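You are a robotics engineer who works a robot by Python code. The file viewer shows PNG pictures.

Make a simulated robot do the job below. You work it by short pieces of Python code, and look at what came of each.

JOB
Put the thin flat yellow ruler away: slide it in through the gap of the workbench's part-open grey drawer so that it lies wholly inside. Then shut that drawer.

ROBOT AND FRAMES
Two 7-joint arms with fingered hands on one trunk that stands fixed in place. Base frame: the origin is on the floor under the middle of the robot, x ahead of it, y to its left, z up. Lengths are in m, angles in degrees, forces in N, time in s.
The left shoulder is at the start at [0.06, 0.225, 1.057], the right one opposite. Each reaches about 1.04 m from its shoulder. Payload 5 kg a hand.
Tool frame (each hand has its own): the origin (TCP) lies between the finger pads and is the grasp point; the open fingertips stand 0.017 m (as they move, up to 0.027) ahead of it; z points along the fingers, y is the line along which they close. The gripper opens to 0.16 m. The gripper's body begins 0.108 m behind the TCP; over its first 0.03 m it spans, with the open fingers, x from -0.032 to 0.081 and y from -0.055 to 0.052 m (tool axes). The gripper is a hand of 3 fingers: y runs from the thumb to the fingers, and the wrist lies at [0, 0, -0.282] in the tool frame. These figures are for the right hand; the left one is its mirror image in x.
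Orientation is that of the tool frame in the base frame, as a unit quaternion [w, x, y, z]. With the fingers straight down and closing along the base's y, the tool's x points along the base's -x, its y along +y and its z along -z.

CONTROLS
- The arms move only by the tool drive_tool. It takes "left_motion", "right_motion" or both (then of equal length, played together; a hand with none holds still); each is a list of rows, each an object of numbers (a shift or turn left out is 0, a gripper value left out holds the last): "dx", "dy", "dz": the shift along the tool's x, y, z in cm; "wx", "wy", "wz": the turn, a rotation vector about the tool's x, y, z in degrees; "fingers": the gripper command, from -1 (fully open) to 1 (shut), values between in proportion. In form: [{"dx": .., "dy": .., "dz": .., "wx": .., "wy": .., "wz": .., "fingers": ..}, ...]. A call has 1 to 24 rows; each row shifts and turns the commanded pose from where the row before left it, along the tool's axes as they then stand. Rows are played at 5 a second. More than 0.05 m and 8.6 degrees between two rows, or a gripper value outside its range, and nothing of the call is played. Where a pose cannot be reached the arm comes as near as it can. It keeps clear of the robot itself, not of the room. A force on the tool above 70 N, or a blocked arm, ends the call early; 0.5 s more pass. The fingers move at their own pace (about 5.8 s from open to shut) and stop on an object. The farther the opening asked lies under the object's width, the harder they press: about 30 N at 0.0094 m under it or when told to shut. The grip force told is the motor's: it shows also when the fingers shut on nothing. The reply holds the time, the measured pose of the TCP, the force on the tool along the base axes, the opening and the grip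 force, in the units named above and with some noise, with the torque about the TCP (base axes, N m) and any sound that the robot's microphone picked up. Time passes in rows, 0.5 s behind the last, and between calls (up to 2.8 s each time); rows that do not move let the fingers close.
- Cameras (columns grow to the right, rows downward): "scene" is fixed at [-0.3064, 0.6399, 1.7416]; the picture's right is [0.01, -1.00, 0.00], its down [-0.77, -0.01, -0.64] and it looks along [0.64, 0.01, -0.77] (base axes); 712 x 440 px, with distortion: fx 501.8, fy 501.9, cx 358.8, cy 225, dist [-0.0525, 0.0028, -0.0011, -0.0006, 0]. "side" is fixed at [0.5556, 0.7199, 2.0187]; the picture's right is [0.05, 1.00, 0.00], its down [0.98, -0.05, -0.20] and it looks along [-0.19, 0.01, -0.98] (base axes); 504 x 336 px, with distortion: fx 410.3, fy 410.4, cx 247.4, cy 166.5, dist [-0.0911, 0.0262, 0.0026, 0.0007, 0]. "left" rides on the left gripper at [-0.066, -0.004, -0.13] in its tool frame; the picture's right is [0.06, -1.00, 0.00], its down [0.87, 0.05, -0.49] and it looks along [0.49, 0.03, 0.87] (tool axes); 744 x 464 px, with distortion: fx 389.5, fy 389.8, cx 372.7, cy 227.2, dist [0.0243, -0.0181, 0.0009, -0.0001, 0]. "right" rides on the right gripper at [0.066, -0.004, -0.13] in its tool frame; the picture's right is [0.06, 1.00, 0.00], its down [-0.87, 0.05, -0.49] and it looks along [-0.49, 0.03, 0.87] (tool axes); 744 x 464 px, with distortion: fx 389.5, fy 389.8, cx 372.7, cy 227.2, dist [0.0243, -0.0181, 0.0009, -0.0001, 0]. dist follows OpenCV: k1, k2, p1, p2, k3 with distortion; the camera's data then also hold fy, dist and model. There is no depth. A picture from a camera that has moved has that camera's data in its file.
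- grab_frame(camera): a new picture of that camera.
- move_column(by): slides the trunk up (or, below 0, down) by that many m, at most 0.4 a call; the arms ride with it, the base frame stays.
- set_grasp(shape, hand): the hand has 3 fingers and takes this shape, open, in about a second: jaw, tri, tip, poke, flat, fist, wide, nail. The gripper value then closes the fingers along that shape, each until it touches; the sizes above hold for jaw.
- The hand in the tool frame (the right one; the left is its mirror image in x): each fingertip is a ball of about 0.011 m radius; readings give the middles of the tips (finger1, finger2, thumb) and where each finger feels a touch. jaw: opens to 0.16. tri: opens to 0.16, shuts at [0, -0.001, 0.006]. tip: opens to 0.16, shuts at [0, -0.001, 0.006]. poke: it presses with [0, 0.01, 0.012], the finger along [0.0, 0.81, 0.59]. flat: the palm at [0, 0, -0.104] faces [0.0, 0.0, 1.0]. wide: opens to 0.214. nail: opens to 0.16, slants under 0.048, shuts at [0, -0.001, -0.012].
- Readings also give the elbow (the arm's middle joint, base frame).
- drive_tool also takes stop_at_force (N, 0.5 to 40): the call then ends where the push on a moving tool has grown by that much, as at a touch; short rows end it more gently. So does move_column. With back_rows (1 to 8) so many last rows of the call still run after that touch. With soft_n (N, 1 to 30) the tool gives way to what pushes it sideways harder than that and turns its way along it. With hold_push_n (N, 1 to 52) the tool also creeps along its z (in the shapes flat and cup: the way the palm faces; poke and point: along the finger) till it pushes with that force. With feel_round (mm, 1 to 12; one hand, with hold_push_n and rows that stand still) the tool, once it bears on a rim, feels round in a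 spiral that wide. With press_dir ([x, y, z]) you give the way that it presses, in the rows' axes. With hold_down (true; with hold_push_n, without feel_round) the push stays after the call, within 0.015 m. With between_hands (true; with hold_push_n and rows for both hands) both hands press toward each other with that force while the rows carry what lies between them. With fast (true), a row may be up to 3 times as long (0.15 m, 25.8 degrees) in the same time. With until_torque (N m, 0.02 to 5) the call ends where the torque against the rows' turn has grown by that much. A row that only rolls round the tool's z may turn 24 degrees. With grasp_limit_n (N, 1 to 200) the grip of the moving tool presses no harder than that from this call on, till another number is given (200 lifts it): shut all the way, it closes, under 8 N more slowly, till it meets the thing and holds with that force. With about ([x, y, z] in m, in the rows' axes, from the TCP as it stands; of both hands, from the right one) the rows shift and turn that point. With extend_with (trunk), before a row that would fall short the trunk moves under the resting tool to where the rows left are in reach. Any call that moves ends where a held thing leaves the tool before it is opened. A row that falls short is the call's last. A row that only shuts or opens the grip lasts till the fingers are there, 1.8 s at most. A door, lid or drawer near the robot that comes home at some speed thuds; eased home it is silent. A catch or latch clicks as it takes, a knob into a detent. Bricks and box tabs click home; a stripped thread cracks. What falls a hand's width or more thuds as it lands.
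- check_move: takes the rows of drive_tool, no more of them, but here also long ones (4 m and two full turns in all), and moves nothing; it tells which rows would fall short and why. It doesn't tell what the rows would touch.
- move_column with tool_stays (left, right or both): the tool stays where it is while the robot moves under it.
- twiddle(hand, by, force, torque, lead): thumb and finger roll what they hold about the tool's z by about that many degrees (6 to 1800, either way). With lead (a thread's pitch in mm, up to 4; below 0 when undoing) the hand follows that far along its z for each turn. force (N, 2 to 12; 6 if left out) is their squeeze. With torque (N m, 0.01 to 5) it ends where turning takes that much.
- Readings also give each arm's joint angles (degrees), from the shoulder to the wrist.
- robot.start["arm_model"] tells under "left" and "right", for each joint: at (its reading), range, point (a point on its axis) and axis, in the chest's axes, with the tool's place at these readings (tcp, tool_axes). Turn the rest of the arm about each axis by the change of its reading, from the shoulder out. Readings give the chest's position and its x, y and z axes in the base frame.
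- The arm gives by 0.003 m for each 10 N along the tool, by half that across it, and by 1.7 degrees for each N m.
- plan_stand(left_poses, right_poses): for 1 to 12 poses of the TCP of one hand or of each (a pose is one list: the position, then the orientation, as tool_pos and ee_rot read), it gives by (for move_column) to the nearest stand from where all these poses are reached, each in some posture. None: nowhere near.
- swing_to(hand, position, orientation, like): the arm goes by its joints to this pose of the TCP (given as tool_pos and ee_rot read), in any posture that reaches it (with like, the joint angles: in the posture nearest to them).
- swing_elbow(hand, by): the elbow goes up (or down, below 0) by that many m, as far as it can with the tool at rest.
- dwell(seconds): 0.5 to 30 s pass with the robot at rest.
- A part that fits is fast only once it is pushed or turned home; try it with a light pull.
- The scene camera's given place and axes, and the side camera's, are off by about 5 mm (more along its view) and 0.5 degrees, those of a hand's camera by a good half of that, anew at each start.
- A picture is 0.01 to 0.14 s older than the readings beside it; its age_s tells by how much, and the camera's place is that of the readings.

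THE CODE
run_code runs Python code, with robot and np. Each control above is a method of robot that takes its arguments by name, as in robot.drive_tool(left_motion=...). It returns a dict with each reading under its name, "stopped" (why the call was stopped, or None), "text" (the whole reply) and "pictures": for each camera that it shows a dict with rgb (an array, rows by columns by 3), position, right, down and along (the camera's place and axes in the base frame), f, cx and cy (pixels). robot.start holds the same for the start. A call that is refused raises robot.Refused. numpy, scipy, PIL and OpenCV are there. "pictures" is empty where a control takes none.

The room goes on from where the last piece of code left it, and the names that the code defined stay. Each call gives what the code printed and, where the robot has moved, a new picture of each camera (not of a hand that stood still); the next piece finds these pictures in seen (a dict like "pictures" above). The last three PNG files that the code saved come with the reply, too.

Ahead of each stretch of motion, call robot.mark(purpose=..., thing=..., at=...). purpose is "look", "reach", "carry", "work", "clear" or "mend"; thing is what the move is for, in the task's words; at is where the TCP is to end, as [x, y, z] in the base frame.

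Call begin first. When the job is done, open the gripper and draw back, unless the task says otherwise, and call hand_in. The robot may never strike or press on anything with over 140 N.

Request:
begin()

```text
The code runs in /workdir/runs/start0.
t: 0.0
left_tool_pos: [0.3635, 0.5548, 1.1206]
left_ee_rot: [0.0, 0.0, 1.0, -0.001]
left_ft_force: [0.0, -1.0, 0.0]
left_moment: [0.0, 0.01, -0.01]
left_gripper_width: 0.1601
left_grip_force: 0.1
left_shape: jaw
left_fingertips: [[-0.0153, 0.0913, 0.0057], [0.0153, 0.0913, 0.0057], [0.0, -0.092, 0.005]]
left_joint angles: [27.0, -4.8, -4.8, 95.8, -45.9, 94.0, 31.9]
left_elbow: [0.0614, 0.3694, 1.4318]
right_tool_pos: [0.6237, 0.0657, 1.1014]
right_ee_rot: [-0.001, 0.001, 1.0, -0.001]
right_ft_force: [-0.4, 0.0, -0.3]
right_moment: [0.01, -0.02, 0.0]
right_gripper_width: 0.1598
right_grip_force: 0.1
right_shape: jaw
right_fingertips: [[0.0151, 0.0894, 0.0076], [-0.0149, 0.0902, 0.0064], [0.0004, -0.0925, 0.0051]]
right_joint angles: [-33.4, 48.8, 2.1, 52.3, -53.7, 110.6, -89.2]
right_elbow: [0.3337, -0.1359, 1.3403]
trunk travel left (down, up): [-0.445, 0.145]
chest position: [-0.0001, -0.0003, 1.0576]
chest axes: [[1.0, -0.0002, -0.0001], [0.0002, 1.0, -0.0001], [0.0001, 0.0001, 1.0]]
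at 0 s; pictures: scene, right, left, side
```

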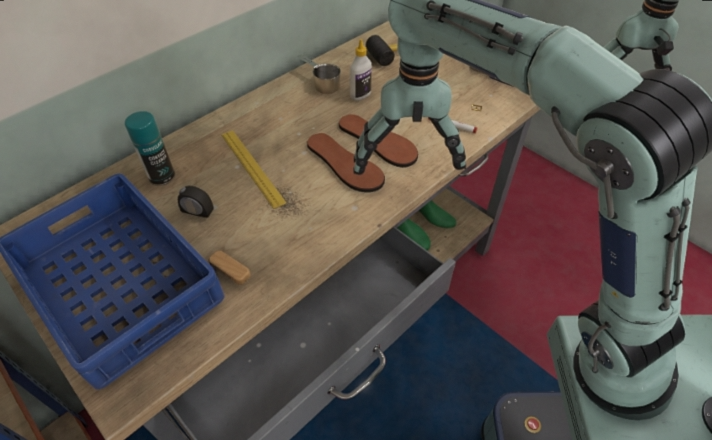

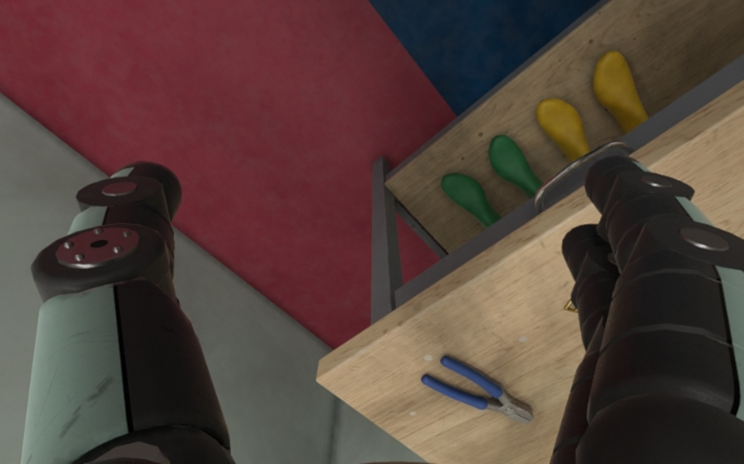

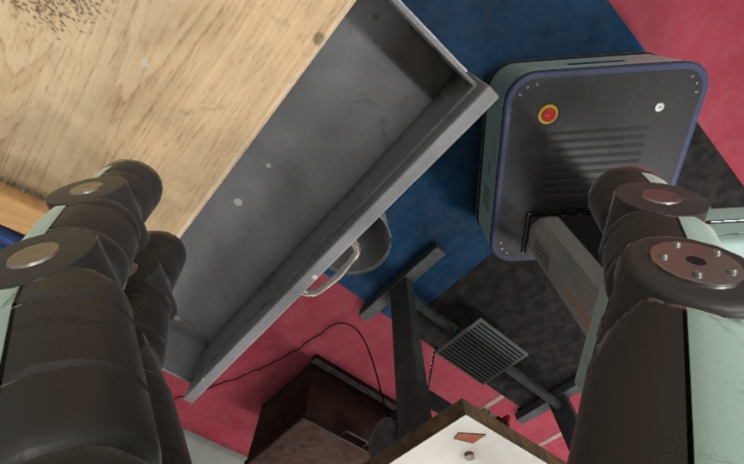

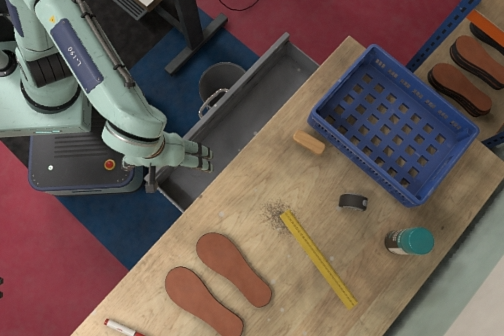

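```python
import numpy as np, cv2
from PIL import Image
S=robot.start
print(S.keys())
for k,p in S['pictures'].items():
    print(k,{a:(b if a!='rgb' else b.shape) for a,b in p.items()})
    Image.fromarray(p['rgb']).save(f'{k}0.png')
print(S['arm_model'])
def crop(p,box,s,name):
    im=Image.fromarray(p['rgb']).crop(box)
    im=im.resize((im.width*s,im.height*s),Image.BICUBIC); im.save(name)
crop(S['pictures']['scene'],(0,0,712,440),2,'scene_b.png')
crop(S['pictures']['side'],(0,0,504,336),3,'side_b.png')
crop(S['pictures']['left'],(0,0,744,464),2,'left_b.png')
```

```text
dict_keys(['stopped', 'text', 't', 'left_tool_pos', 'left_ee_rot', 'left_ft_force', 'left_moment', 'left_gripper_width', 'left_grip_force', 'left_shape', 'left_fingertips', 'left_joint angles', 'left_elbow', 'right_tool_pos', 'right_ee_rot', 'right_ft_force', 'right_moment', 'right_gripper_width', 'right_grip_force', 'right_shape', 'right_fingertips', 'right_joint angles', 'right_elbow', 'trunk travel left (down, up)', 'chest position', 'chest axes', 'pictures', 'arm_model'])
scene {'position': array([-0.3064,  0.6399,  1.7416]), 'right': array([ 0.0083, -1.    ,  0.    ]), 'down': array([-0.7679, -0.0064, -0.6405]), 'along': array([ 0.6405,  0.0053, -0.768 ]), 'f': 501.8, 'cx': 358.8, 'cy': 225.0, 'fy': 501.9, 'dist': array([-0.0525,  0.0028, -0.0011, -0.0006,  0.    ]), 'model': 'radial', 'age_s': 0.035, 'rgb': (440, 712, 3)}
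right {'position': array([0.5564, 0.0618, 1.2302]), 'right': array([-6.210e-02,  9.981e-01,  4.000e-04]), 'down': array([0.8689, 0.0539, 0.4922]), 'along': array([ 0.4911,  0.0309, -0.8705]), 'f': 389.5, 'cx': 372.7, 'cy': 227.2, 'fy': 389.8, 'dist': array([ 0.0243, -0.0181,  0.0009, -0.0001,  0.    ]), 'model': 'radial', 'age_s': 0.029, 'rgb': (464, 744, 3)}
left {'position': array([0.4312, 0.5496, 1.2501]), 'right': array([-6.360e-02, -9.979e-01,  6.000e-04]), 'down': array([-0.869 ,  0.0557,  0.4917]), 'along': array([-0.4907,  0.0308, -0.8707]), 'f': 389.5, 'cx': 372.7, 'cy': 227.2, 'fy': 389.8, 'dist': array([ 0.0243, -0.0181,  0.0009, -0.0001,  0.    ]), 'model': 'radial', 'age_s': 0.033, 'rgb': (464, 744, 3)}
side {'position': array([0.5556, 0.7199, 2.0187]), 'right': array([0.0522, 0.9986, 0.    ]), 'down': array([ 0.9794, -0.0512, -0.1951]), 'along': array([-0.1948,  0.0102, -0.9808]), 'f': 410.3, 'cx': 247.4, 'cy': 166.5, 'fy': 410.4, 'dist': array([-0.0911,  0.0262,  0.0026,  0.0007,  0.    ]), 'model': 'radial', 'age_s': 0.03, 'rgb': (336, 504, 3)}
{'left': {'at': [26.99, -4.79, -4.78, 95.85, -45.91, 93.99, 31.94], 'range': [[-129.0, 129.0], [-84.0, 118.0], [-147.0, 147.0], [2.0, 147.0], [-164.0, 164.0], [-164.0, 164.0], [-172.0, 172.0]], 'point': [[0.0599, 0.1661, -0.1618], [0.0599, 0.2247, -0.0014], [0.0509, 0.2615, 0.113], [0.063, 0.3678, 0.3759], [0.1596, 0.4369, 0.3899], [0.3639, 0.5541, 0.3423], [0.3639, 0.5541, 0.2723]], 'axis': [[-0.0001, 0.3428, 0.9394], [-0.4538, 0.8371, -0.3055], [0.0745, -0.3059, -0.9491], [-0.5262, 0.7964, -0.298], [-0.8503, -0.4878, 0.1978], [-0.7348, 0.4582, 0.5001], [-0.0001, -0.0001, 1.0]], 'slides': [False, False, False, False, False, False, False], 'tcp': [0.3639, 0.5541, 0.0606], 'tool_axes': [[-1.0, 0.0002, -0.0001], [0.0002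, 1.0, 0.0001], [0.0001, 0.0001, -1.0]]}, 'right': {'at': [-33.42, 48.78, 2.12, 52.27, -53.75, 110.59, -89.23], 'range': [[-129.0, 129.0], [-84.0, 118.0], [-147.0, 147.0], [2.0, 147.0], [-164.0, 164.0], [-164.0, 164.0], [-172.0, 172.0]], 'point': [[0.0599, -0.1664, -0.1619], [0.0599, -0.225, -0.0014], [0.1356, -0.2053, 0.0903], [0.3327, -0.1351, 0.2821], [0.4302, -0.0776, 0.3207], [0.6231, 0.0656, 0.3241], [0.6231, 0.0656, 0.2541]], 'axis': [[0.0001, 0.343, -0.9393], [-0.5508, 0.784, 0.2863], [0.6277, 0.163, 0.7612], [-0.5707, 0.7614, 0.3076], [0.8028, 0.596, 0.0143], [-0.0111, 0.8661, -0.4997], [0.0005, 0.0005, -1.0]], 'slides': [False, False, False, False, False, False, False], 'tcp': [0.6232, 0.0657, 0.0424], 'tool_axes': [[-1.0, 0.0004, -0.0005], [0.0004, 1.0, 0.0005], [0.0005, 0.0005, -1.0]]}}
at 0 s; pictures: scene_b.png, side_b.png, left_b.png
```

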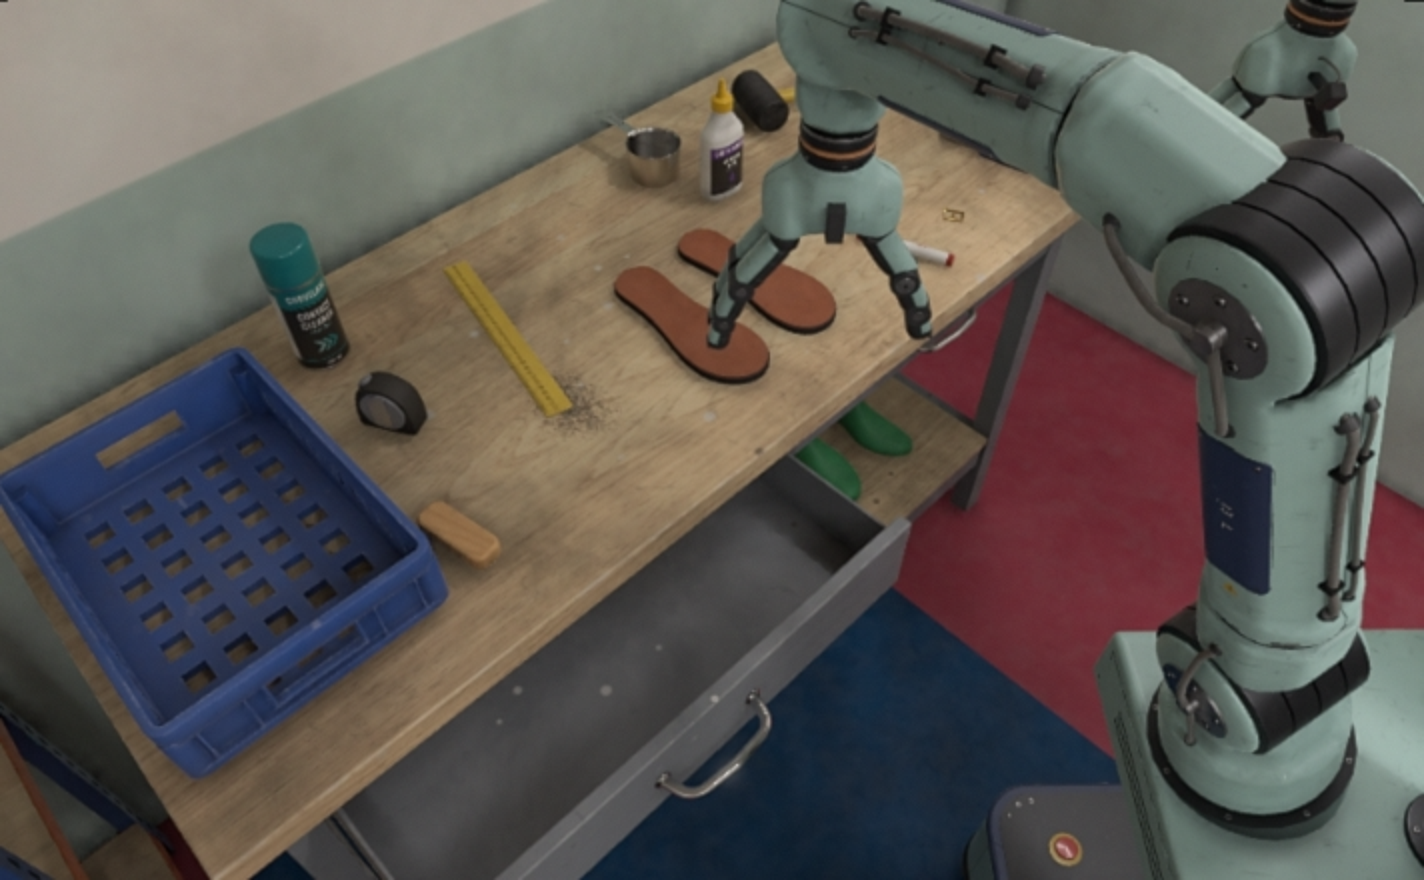

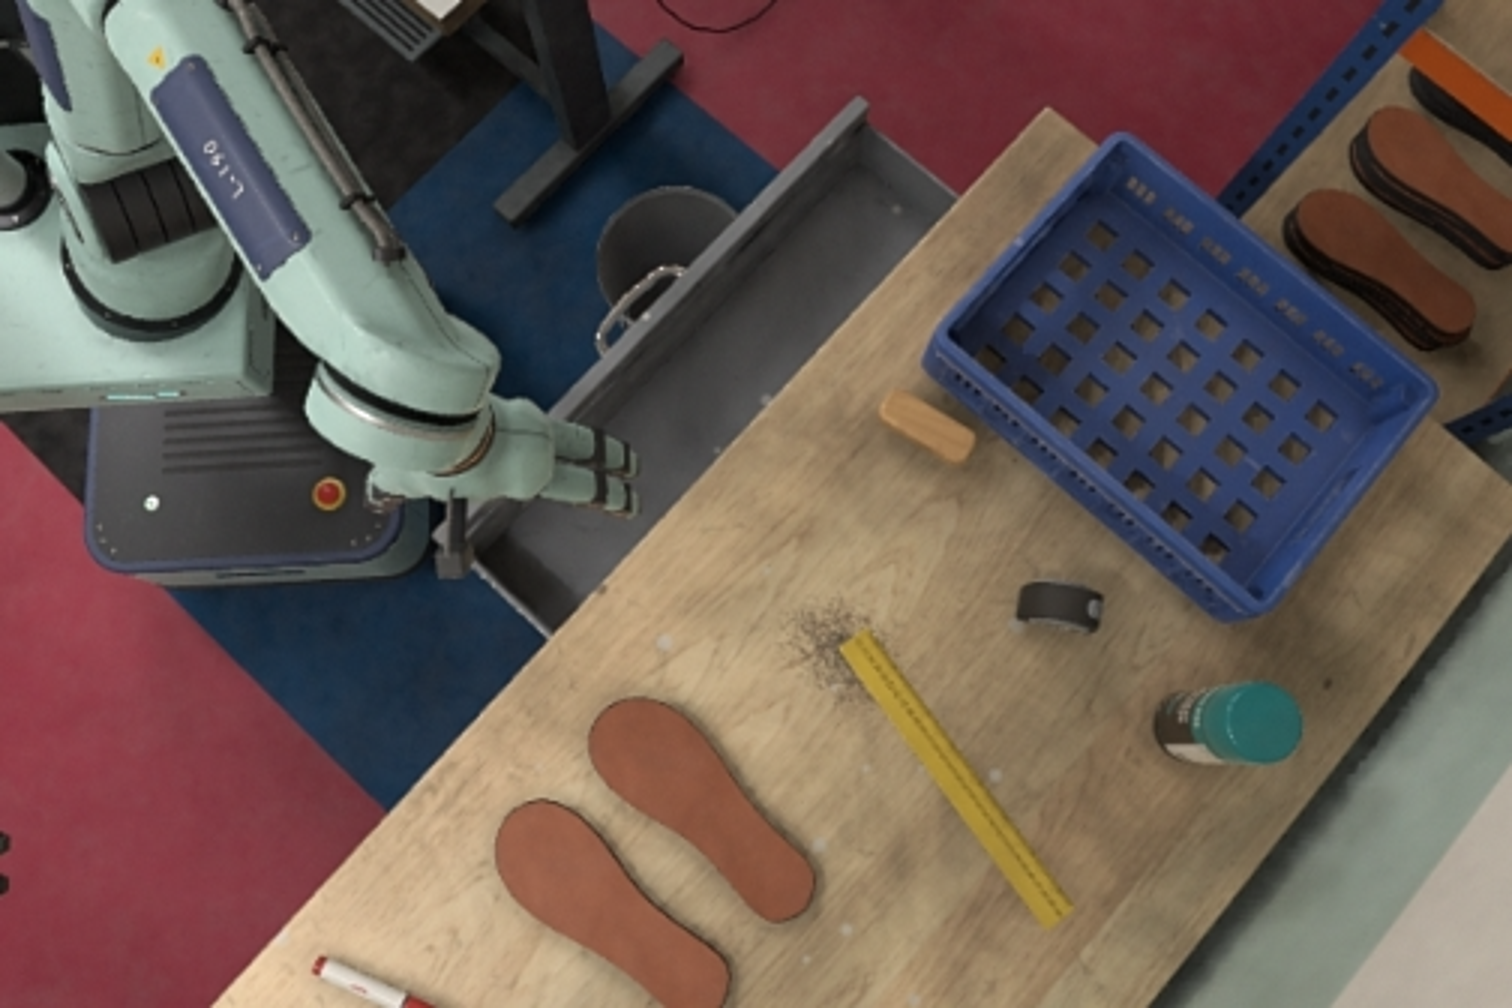

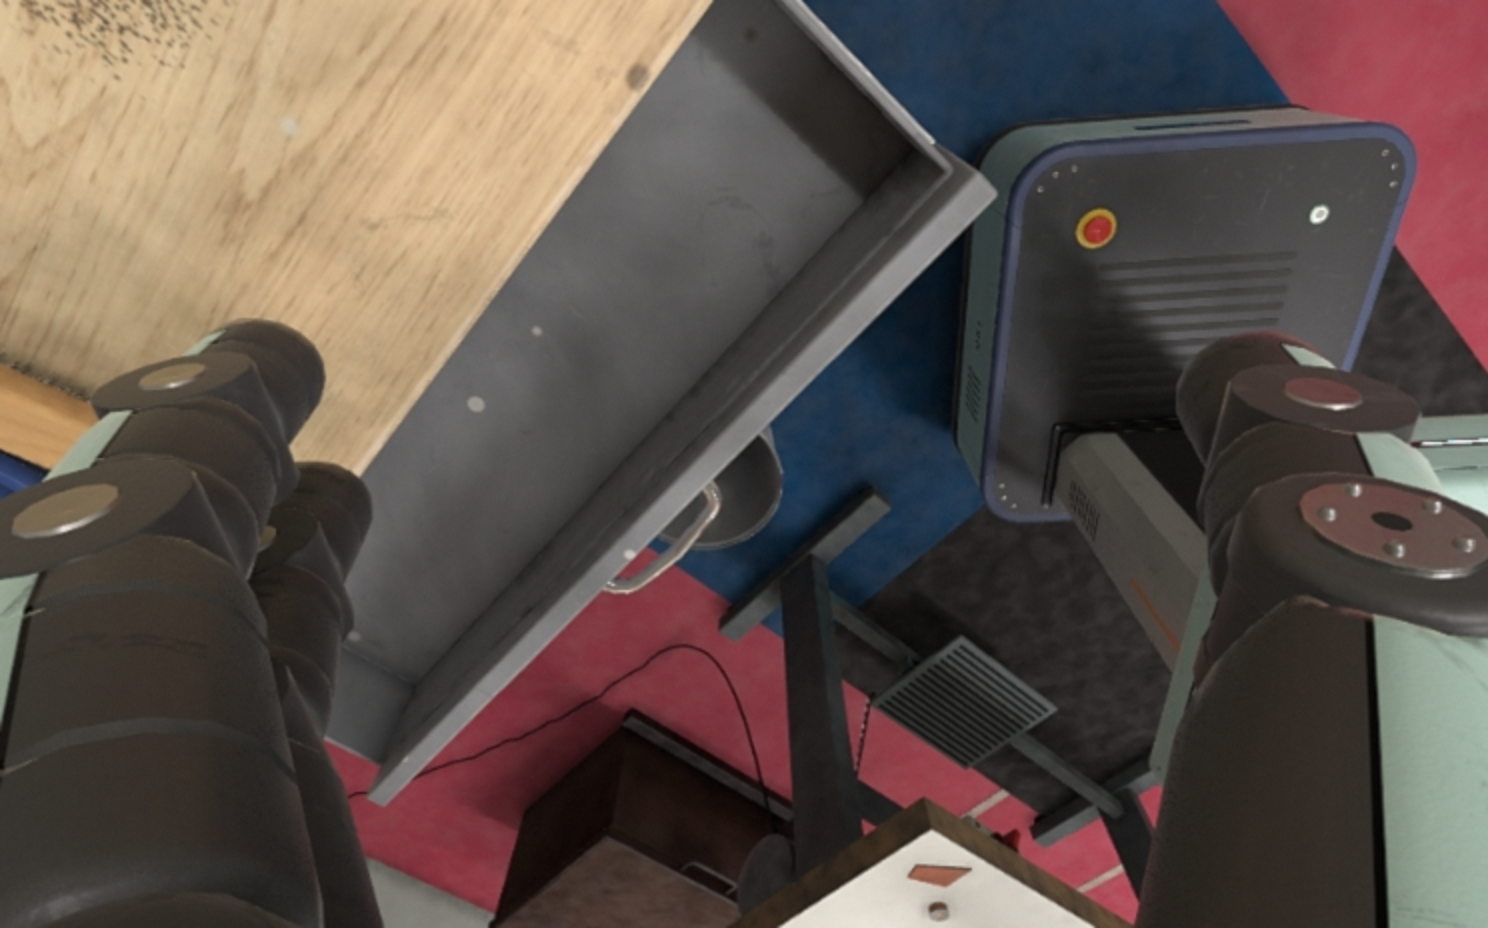

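```python
P0=S['pictures']
def KD(p): return np.array([[p['f'],0,p['cx']],[0,p['fy'],p['cy']],[0,0,1.]]),np.array(p['dist'],float)
def Rm(p):
    R=np.array([p['right'],p['down'],p['along']],float)
    u,s,vt=np.linalg.svd(R); return u@vt
def ray(p,uv):
    K,D=KD(p)
    n=cv2.undistortPointsIter(np.array([[uv]],float),K,D,None,None,(3,100,1e-10))[0,0]
    d=Rm(p).T@np.array([n[0],n[1],1]); return np.array(p['position'],float),d/np.linalg.norm(d)
def proj(p,X):
    K,D=KD(p); X=np.atleast_2d(np.array(X,float))
    c=(X-p['position'])@Rm(p).T
    return cv2.projectPoints(c,np.zeros(3),np.zeros(3),K,D)[0][:,0]
def onz(p,uv,z):
    o,d=ray(p,uv); return o+d*(z-o[2])/d[2]
def tri(*obs):
    A=np.zeros((3,3));b=np.zeros(3);rs=[]
    for p,uv in obs:
        o,d=ray(p,uv);M=np.eye(3)-np.outer(d,d);A+=M;b+=M@o;rs.append((o,M))
    X=np.linalg.solve(A,b); return X,[round(float(np.linalg.norm(M@(X-o))),4) for o,M in rs]
def cropg(p,box,s,name,step=10,gain=1.0):
    a=np.clip(p['rgb'].astype(float)*gain,0,255).astype(np.uint8)
    im=Image.fromarray(a).crop(box)
    im=np.array(im.resize((im.width*s,im.height*s),Image.BICUBIC))
    for u in range((box[0]//step+1)*step,box[2],step):
        x=int((u-box[0]+.5)*s); cv2.line(im,(x,0),(x,8),(255,255,0),1); cv2.putText(im,str(u),(x-12,20),0,0.35,(255,255,0),1)
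        for v in range((box[1]//step+1)*step,box[3],step):
            y=int((v-box[1]+.5)*s); cv2.circle(im,(x,y),1,(0,255,255),-1)
    for v in range((box[1]//step+1)*step,box[3],step):
        y=int((v-box[1]+.5)*s); cv2.line(im,(0,y),(8,y),(255,255,0),1); cv2.putText(im,str(v),(10,y+4),0,0.35,(255,255,0),1)
    Image.fromarray(im).save(name)
np.set_printoptions(precision=4,suppress=True)
def avg(cam,n=6):
    fs=[robot.grab_frame(camera=cam)['pictures'][cam] for _ in range(n)]
    p=dict(fs[0]); p['rgb']=np.mean([f['rgb'] for f in fs],0).round().astype(np.uint8)
    for k in ['position','right','down','along']: p[k]=np.mean([f[k] for f in fs],0)
    return p
A0={c:avg(c) for c in ['scene','side','left','right']}
cropg(A0['scene'],(200,110,330,230),9,'a.png')
cropg(A0['side'],(255,190,385,320),9,'b.png')
cropg(A0['scene'],(300,210,480,420),6,'c.png',gain=1.5)
```

```text
at 0 s; pictures: a.png, b.png, c.png
```

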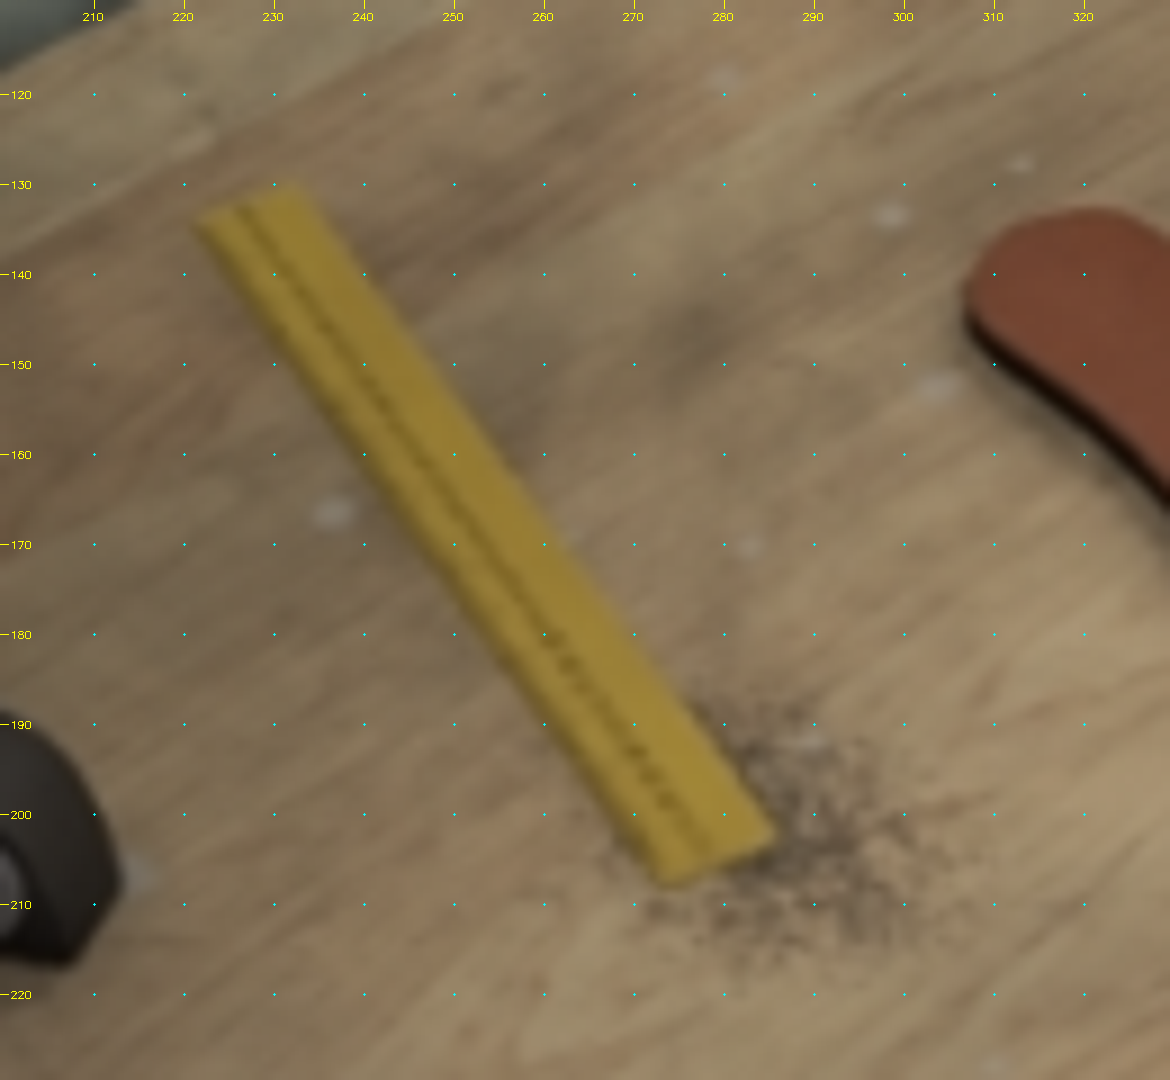

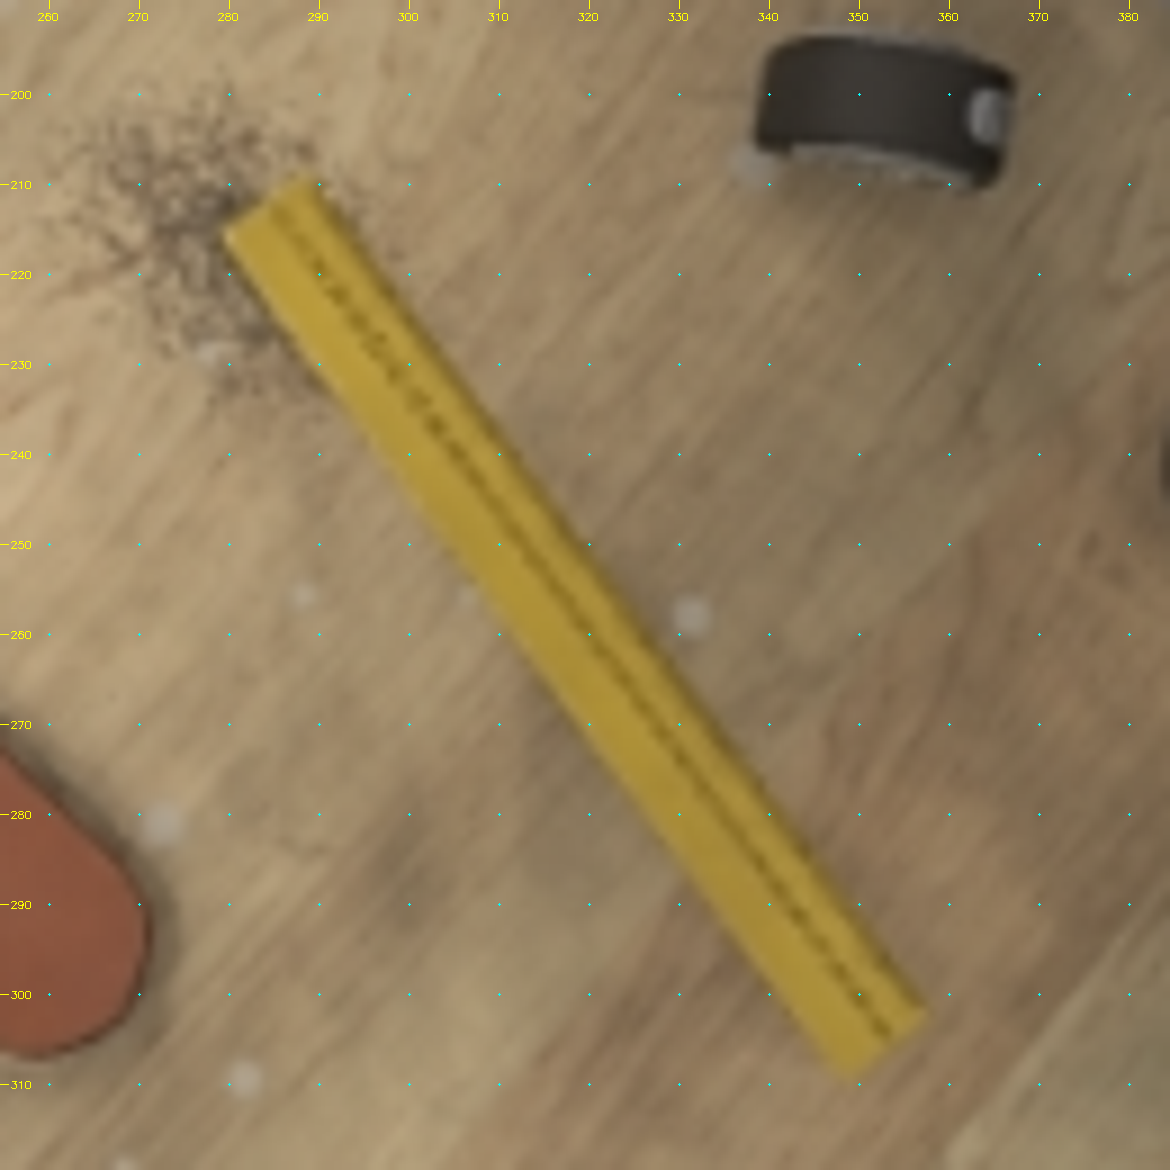

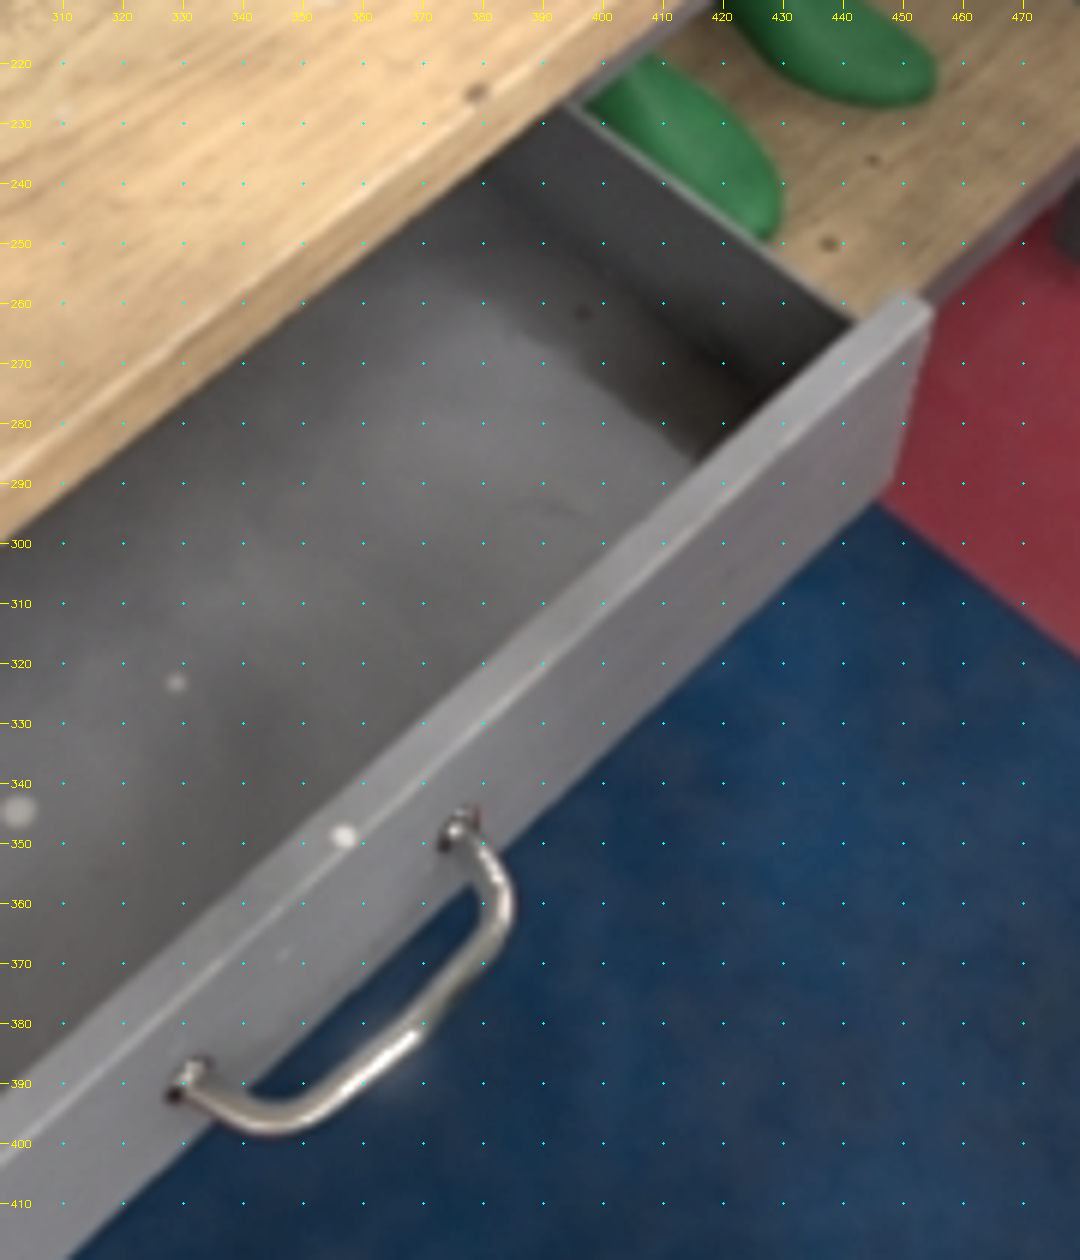

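```python
sc,sd,lf,rt=[A0[c] for c in ['scene','side','left','right']]
pairs={'r_far_l':((220.7,133.8),(358,302.3)),'r_far_r':((232.6,129.5),(349,309.5)),'r_near_l':((273.3,208.3),(288.5,208.7)),'r_near_r':((286,202.2),(279.2,215.5)),
'spot1':((236.7,166.5),(331.3,258)),'spot2':((282.8,170.2),(288.3,255.7)),'spot3':((298.6,133.4),(281.7,309.5)),'spot4':((303.6,152.4),(272.7,281))}
for k,(a,b) in pairs.items(): print(k,*tri((sc,a),(sd,b)))
cropg(sd,(140,20,330,230),6,'a.png',gain=1.5)
cropg(lf,(290,0,520,200),5,'b.png',gain=1.3)
cropg(lf,(140,150,400,420),4,'c.png',gain=1.3)
```

```text
r_far_l [0.7151 1.0094 0.887 ] [0.0018, 0.0018]
r_far_r [0.7322 0.9821 0.8875] [0.0005, 0.0005]
r_near_l [0.4549 0.8402 0.8864] [0.0014, 0.0014]
r_near_r [0.4724 0.8129 0.8881] [0.0012, 0.0012]
spot1 [0.5947 0.9478 0.8838] [0.0016, 0.0016]
spot2 [0.5819 0.8315 0.8843] [0.002, 0.002]
spot3 [0.7217 0.8047 0.8836] [0.0022, 0.0022]
spot4 [0.6463 0.7853 0.8849] [0.0022, 0.0022]
at 0 s; pictures: a.png, b.png, c.png
```

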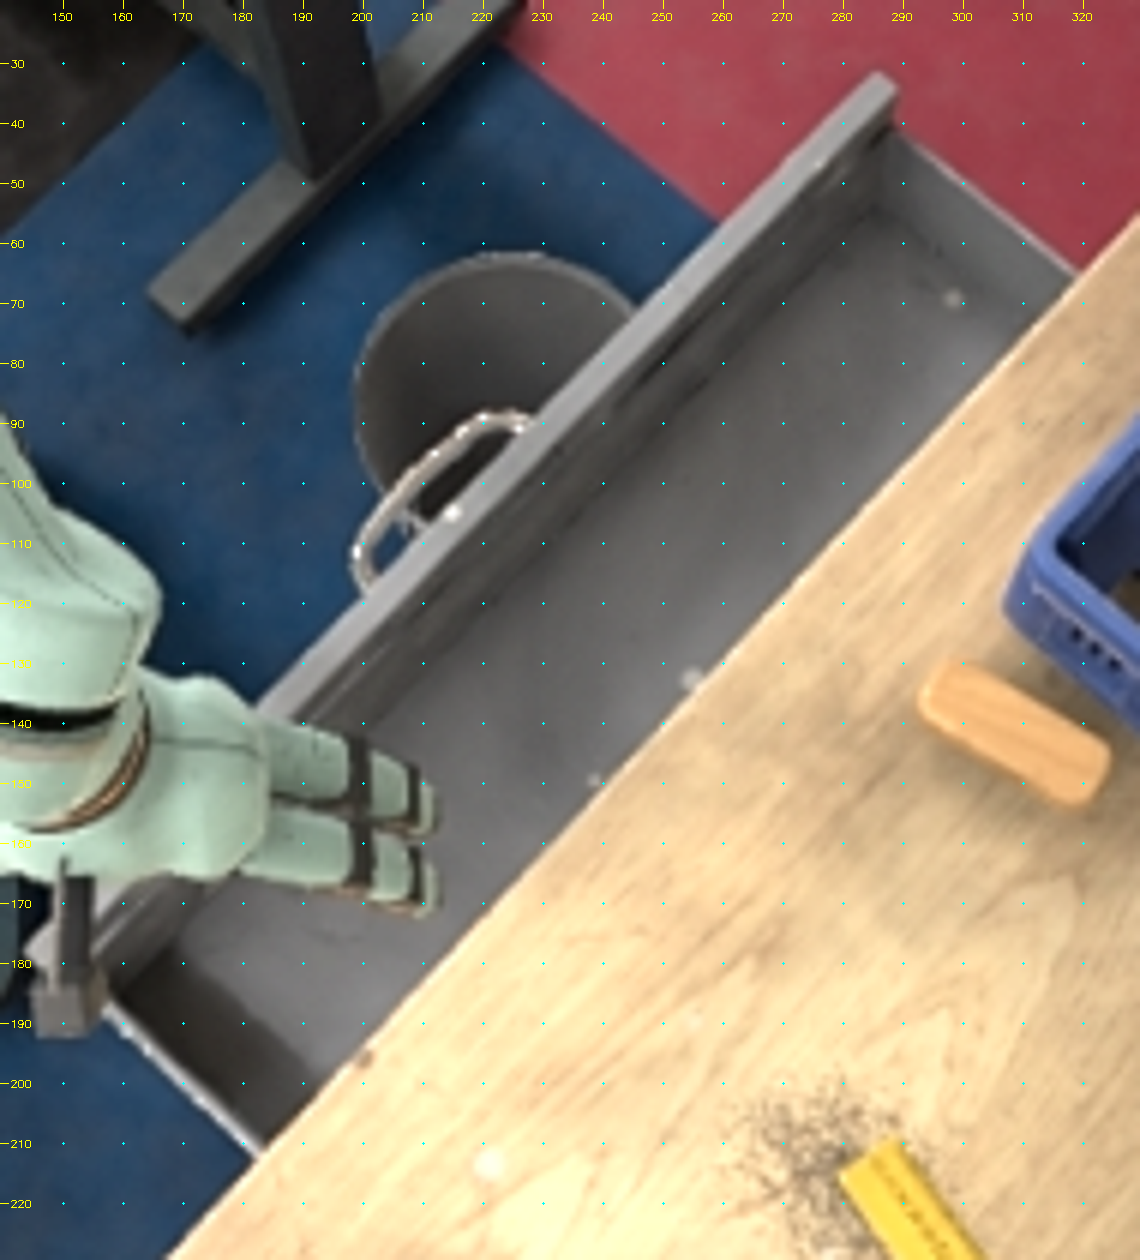

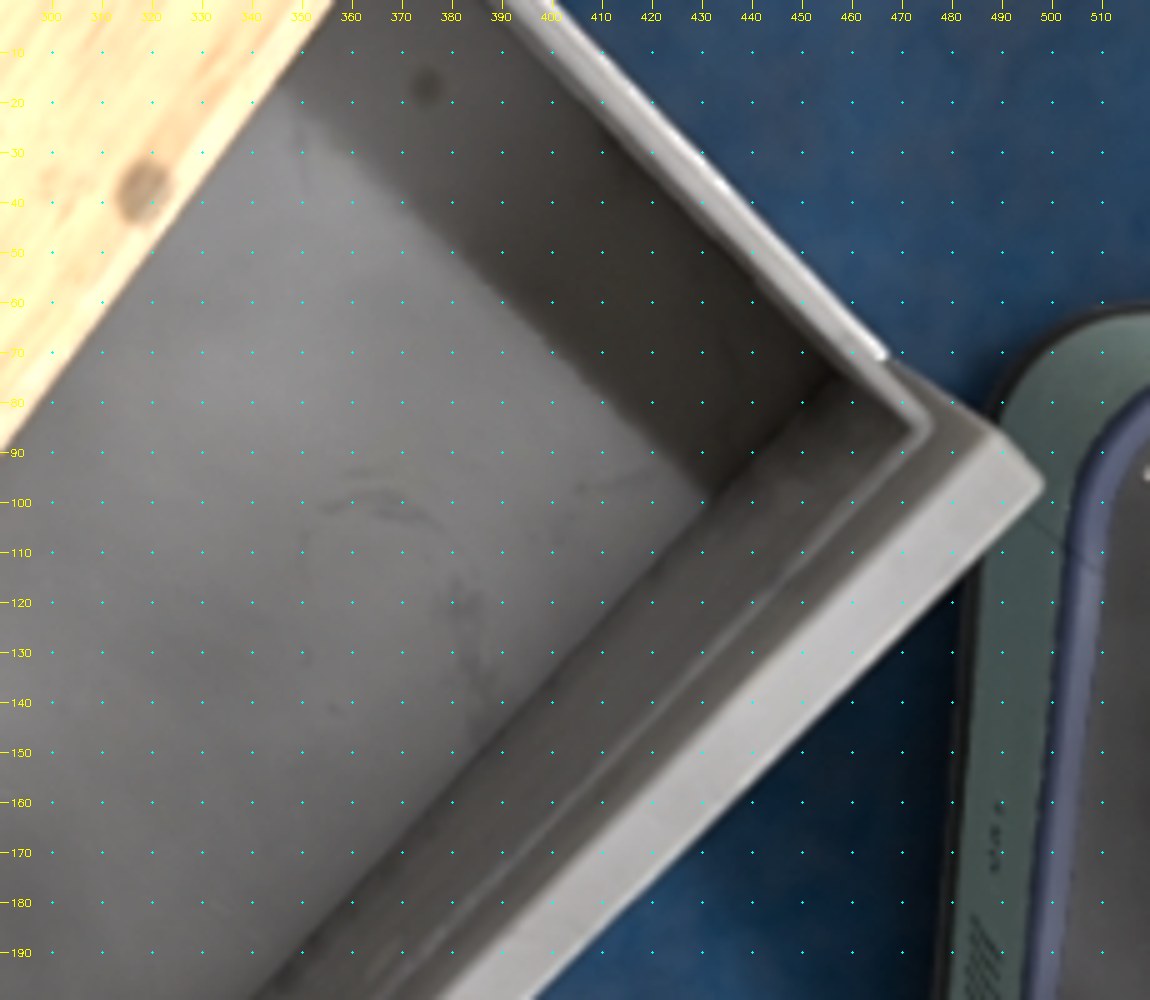

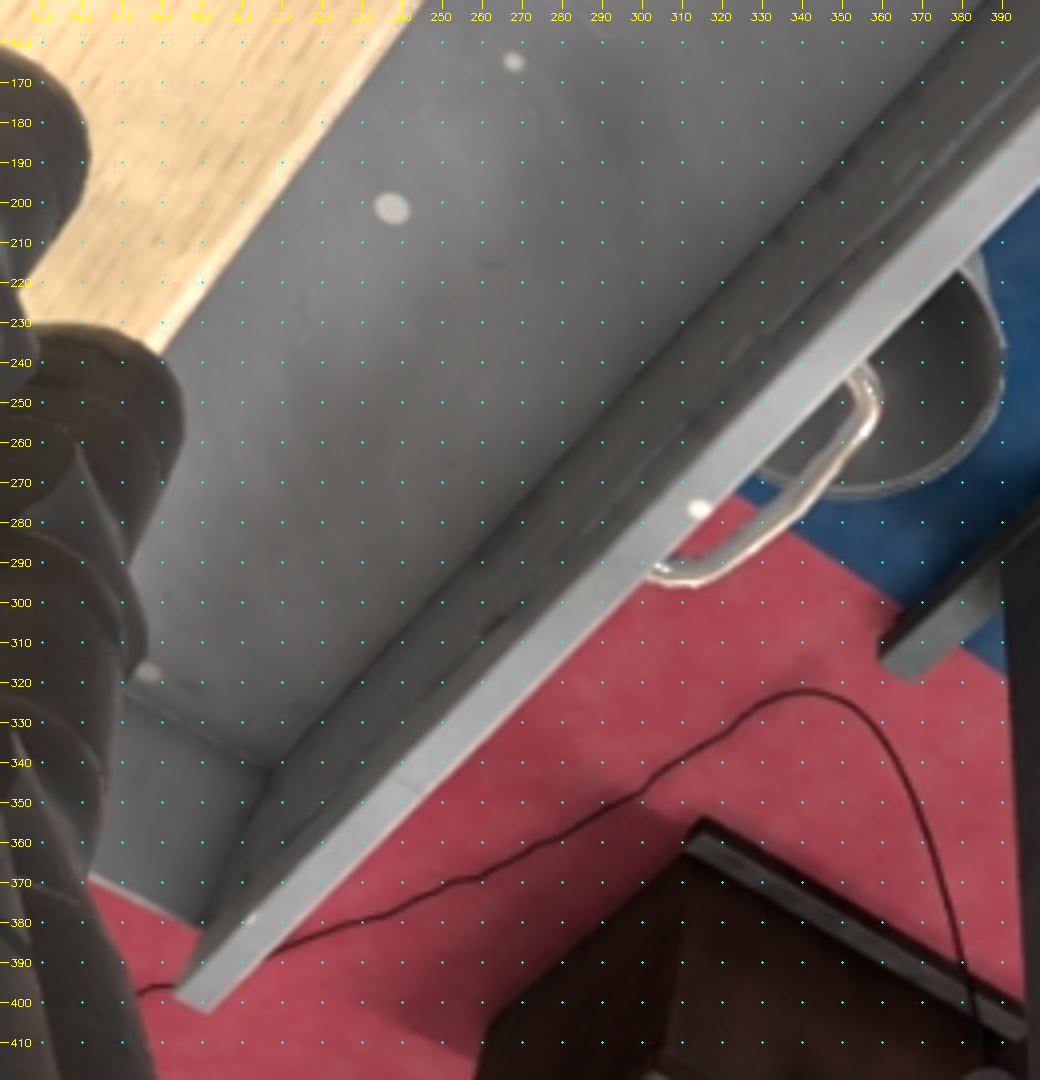

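```python
ob={'frontspot':[(sc,(356.8,348.8)),(sd,(214.8,104.8)),(lf,(314.3,276.7))],
'floorspot1':[(sc,(302.5,344.5)),(sd,(255,132.6)),(lf,(237.6,201.4))],
'floorspot2':[(sc,(328.8,323.2)),(sd,(238.4,149.4)),(lf,(267.8,164.8))],
'floorspot3':[(sd,(298.3,69.2)),(lf,(176.4,317.3))],
'floordark':[(sc,(396.6,261.5)),(lf,(375,17))],
'edgespot':[(sc,(378.8,224.8)),(sd,(200.2,195.7)),(lf,(318.4,37.8))],
'benchspot':[(sc,(354.3,207.5)),(sd,(221,213.5)),(lf,(144.5,63))],
'front_R_outer':[(sc,(455,261)),(lf,(498.6,96.3)),(sd,(143.5,178))],
'front_R_inner':[(sc,(450,257.5)),(lf,(488.3,85.3))],
'front_L_outer':[(sd,(285.7,31.2)),(lf,(191,402.7))],
'front_L_inner':[(sd,(289.4,34.3)),(lf,(182.7,398.5))],
'floor_L':[(sd,(285.3,54)),(lf,(207.5,342))],
}
T={}
for k,v in ob.items():
    T[k],e=tri(*v); print(k,T[k],e, [tri(v[i],v[j])[0] for i,j in [(0,1),(0,2),(1,2)]] if len(v)==3 else '')
zt=0.884
for p,l in [(sd,[(167,229.5),(183,211),(329.5,56),(349,35.5),(72,335)]),(lf,[(357,0),(291,89.5),(245,150),(179.5,238)])]:
    for uv in l: print(onz(p,uv,zt))
```

```text
frontspot [0.1297 0.6452 0.842 ] [0.0024, 0.0033, 0.0025] [array([0.1284, 0.6456, 0.8472]), array([0.1314, 0.646 , 0.84  ]), array([0.1251, 0.6446, 0.8339])]
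floorspot1 [0.1923 0.765  0.7318] [0.0026, 0.0034, 0.003] [array([0.1905, 0.7652, 0.738 ]), array([0.1942, 0.7662, 0.7288]), array([0.1896, 0.7651, 0.7251])]
floorspot2 [0.2456 0.7092 0.7322] [0.003, 0.0037, 0.003] [array([0.2435, 0.7095, 0.7377]), array([0.2477, 0.7107, 0.7286]), array([0.2445, 0.7081, 0.7288])]
floorspot3 [-0.0274  0.9252  0.7247] [0.0025, 0.0025] 
floordark [0.4203 0.5498 0.7297] [0.0025, 0.0025] 
edgespot [0.4087 0.598  0.8855] [0.0033, 0.003, 0.0029] [array([0.4065, 0.5991, 0.8884]), array([0.4113, 0.5991, 0.8815]), array([0.4093, 0.5963, 0.8919])]
benchspot [0.4277 0.6707 0.9559] [0.0277, 0.0395, 0.0398] [array([0.4585, 0.6544, 0.8871]), array([0.3985, 0.6746, 0.9754]), array([0.4429, 0.6615, 1.0425])]
front_R_outer [0.3423 0.4292 0.8426] [0.0036, 0.0025, 0.0031] [array([0.344 , 0.4298, 0.8404]), array([0.3406, 0.4305, 0.8448]), array([0.3319, 0.413 , 0.7903])]
front_R_inner [0.3549 0.44   0.8381] [0.002, 0.002] 
front_L_outer [-0.1114  0.8783  0.8351] [0.0018, 0.0018] 
front_L_inner [-0.1003  0.889   0.8349] [0.0014, 0.0014] 
floor_L [-0.0848  0.8841  0.7291] [0.0015, 0.0015] 
[0.4948 0.5017 0.884 ]
[0.4462 0.5471 0.884 ]
[0.0036 0.9966 0.884 ]
[-0.0626  1.0637  0.884 ]
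[0.764  0.2383 0.884 ]
[0.4363 0.5618 0.884 ]
[0.3712 0.6267 0.884 ]
[0.3184 0.6804 0.884 ]
[0.225  0.7736 0.884 ]
at 0 s; pictures: none, as the robot has not moved
```

```python
from scipy.spatial.transform import Rotation as Ro
def q2R(q): return Ro.from_quat([q[1],q[2],q[3],q[0]]).as_matrix()
def R2q(R): q=Ro.from_matrix(R).as_quat(); return [float(q[3]),float(q[0]),float(q[1]),float(q[2])]
Rd=np.diag([-1.,1,-1])
def Rt(yaw,tilt=0,roll=0):
    # yaw: heading of -x_tool; tilt>0: fingers point along heading
    return Ro.from_euler('z',yaw,degrees=True).as_matrix()@Ro.from_euler('y',-tilt,degrees=True).as_matrix()@Ro.from_euler('x',roll,degrees=True).as_matrix()@Rd
near=np.array([0.4637,0.8265,0.887]); far=np.array([0.7237,0.9958,0.887]); dr=(far-near)/np.linalg.norm(far-near)
yaw=np.degrees(np.arctan2(dr[1],dr[0])); print(yaw,np.linalg.norm(far-near),Rt(yaw,20))
for tilt in [0,10,20,30]:
    for s in [0.015,0.03,0.05,0.08,0.11,0.135,0.155]:
        p=near+dr*s
        r=robot.plan_stand(left_poses=[list(map(float,p))+R2q(Rt(yaw,tilt))])
        print(tilt,s,r['text'])
```

```text
33.07031793369159 0.3102619699544242 [[-0.7875 -0.5457  0.2866]
 [-0.5128  0.838   0.1866]
 [-0.342   0.     -0.9397]]
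0 0.015 by: None
0 0.03 by: None
0 0.05 by: None
0 0.08 by: None
0 0.11 by: None
0 0.135 by: None
0 0.155 by: None
10 0.015 by: 0.1
10 0.03 by: 0.1
10 0.05 by: None
10 0.08 by: None
10 0.11 by: None
10 0.135 by: None
10 0.155 by: None
20 0.015 by: 0.1
20 0.03 by: 0.1
20 0.05 by: 0.1
20 0.08 by: 0.0
20 0.11 by: None
20 0.135 by: None
20 0.155 by: None
30 0.015 by: 0.0
30 0.03 by: 0.0
30 0.05 by: 0.0
30 0.08 by: 0.0
30 0.11 by: 0.0
30 0.135 by: 0.1
30 0.155 by: None
at 0 s; pictures: scene, side
```

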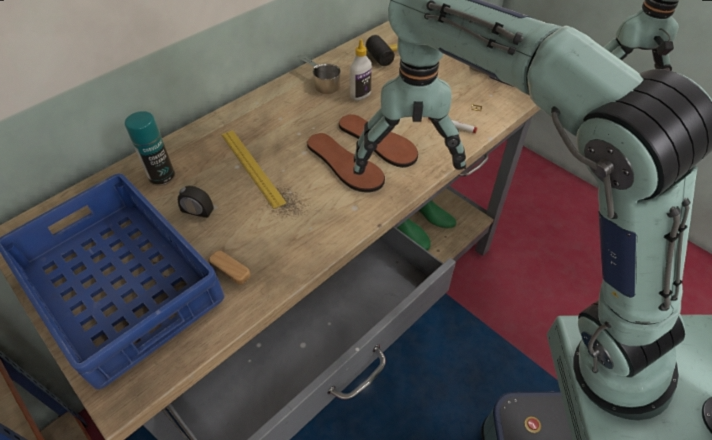

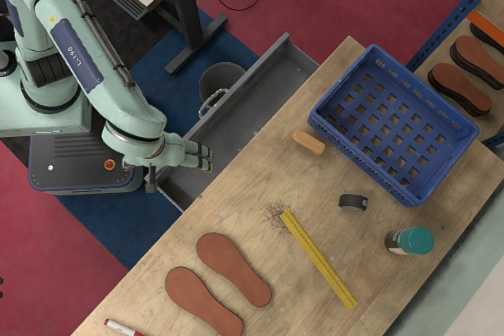

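```python
from scipy.spatial.transform import Slerp
cur={'p':np.array(S['left_tool_pos'],float),'R':q2R(S['left_ee_rot'])}
def rows_from(poses,p0=None,R0=None):
    p=cur['p'] if p0 is None else p0; R=cur['R'] if R0 is None else R0; rows=[]
    for ps in poses:
        d=R.T@(ps[0]-p)*100; w=Ro.from_matrix(R.T@ps[1]).as_rotvec(degrees=True)
        r=dict(zip(['dx','dy','dz','wx','wy','wz'],map(float,list(d)+list(w))))
        if len(ps)>2 and ps[2] is not None: r['fingers']=float(ps[2])
        rows.append(r); p,R=ps[0],ps[1]
    return rows
sh=np.array([0.06,0.225,1.057])
for tilt,s in [(0,0.02),(5,0.02),(10,0.02),(12,0.03),(15,0.03),(20,0.05),(20,0.08),(30,0.12),(30,0.135),(35,0.155),(40,0.155)]:
    p=near+dr*s; R=Rt(yaw,tilt)
    r=robot.check_move(left_motion=rows_from([(p,R)]))
    print(tilt,s,np.linalg.norm(p-R[:,2]*0.282-sh).round(3),r['text'])
```

```text
0 0.02 0.751 every row is in reach
left fingertips at the last pose, as now bent (base frame): [[0.444, 0.922, 0.88], [0.419, 0.905, 0.88], [0.531, 0.76, 0.881]]
5 0.02 0.729 every row is in reach
left fingertips at the last pose, as now bent (base frame): [[0.444, 0.922, 0.882], [0.419, 0.906, 0.879], [0.532, 0.761, 0.881]]
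10 0.02 0.706 every row is in reach
left fingertips at the last pose, as now bent (base frame): [[0.445, 0.922, 0.883], [0.42, 0.906, 0.878], [0.532, 0.761, 0.881]]
12 0.03 0.706 every row is in reach
left fingertips at the last pose, as now bent (base frame): [[0.453, 0.928, 0.884], [0.428, 0.912, 0.877], [0.54, 0.766, 0.881]]
15 0.03 0.693 every row is in reach
left fingertips at the last pose, as now bent (base frame): [[0.453, 0.928, 0.884], [0.429, 0.912, 0.877], [0.541, 0.766, 0.881]]
20 0.05 0.689 every row is in reach
left fingertips at the last pose, as now bent (base frame): [[0.47, 0.939, 0.886], [0.446, 0.923, 0.875], [0.558, 0.777, 0.881]]
20 0.08 0.716 every row is in reach
left fingertips at the last pose, as now bent (base frame): [[0.495, 0.955, 0.886], [0.472, 0.94, 0.875], [0.583, 0.794, 0.881]]
30 0.12 0.709 every row is in reach
left fingertips at the last pose, as now bent (base frame): [[0.529, 0.977, 0.889], [0.507, 0.963, 0.874], [0.617, 0.816, 0.882]]
30 0.135 0.723 every row is in reach
left fingertips at the last pose, as now bent (base frame): [[0.541, 0.985, 0.889], [0.519, 0.971, 0.874], [0.63, 0.824, 0.882]]
35 0.155 0.721 every row is in reach
left fingertips at the last pose, as now bent (base frame): [[0.558, 0.996, 0.89], [0.537, 0.982, 0.873], [0.647, 0.835, 0.882]]
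40 0.155 0.702 every row is in reach
left fingertips at the last pose, as now bent (base frame): [[0.557, 0.996, 0.891], [0.538, 0.983, 0.872], [0.647, 0.836, 0.882]]
at 0 s; pictures: scene, side
```

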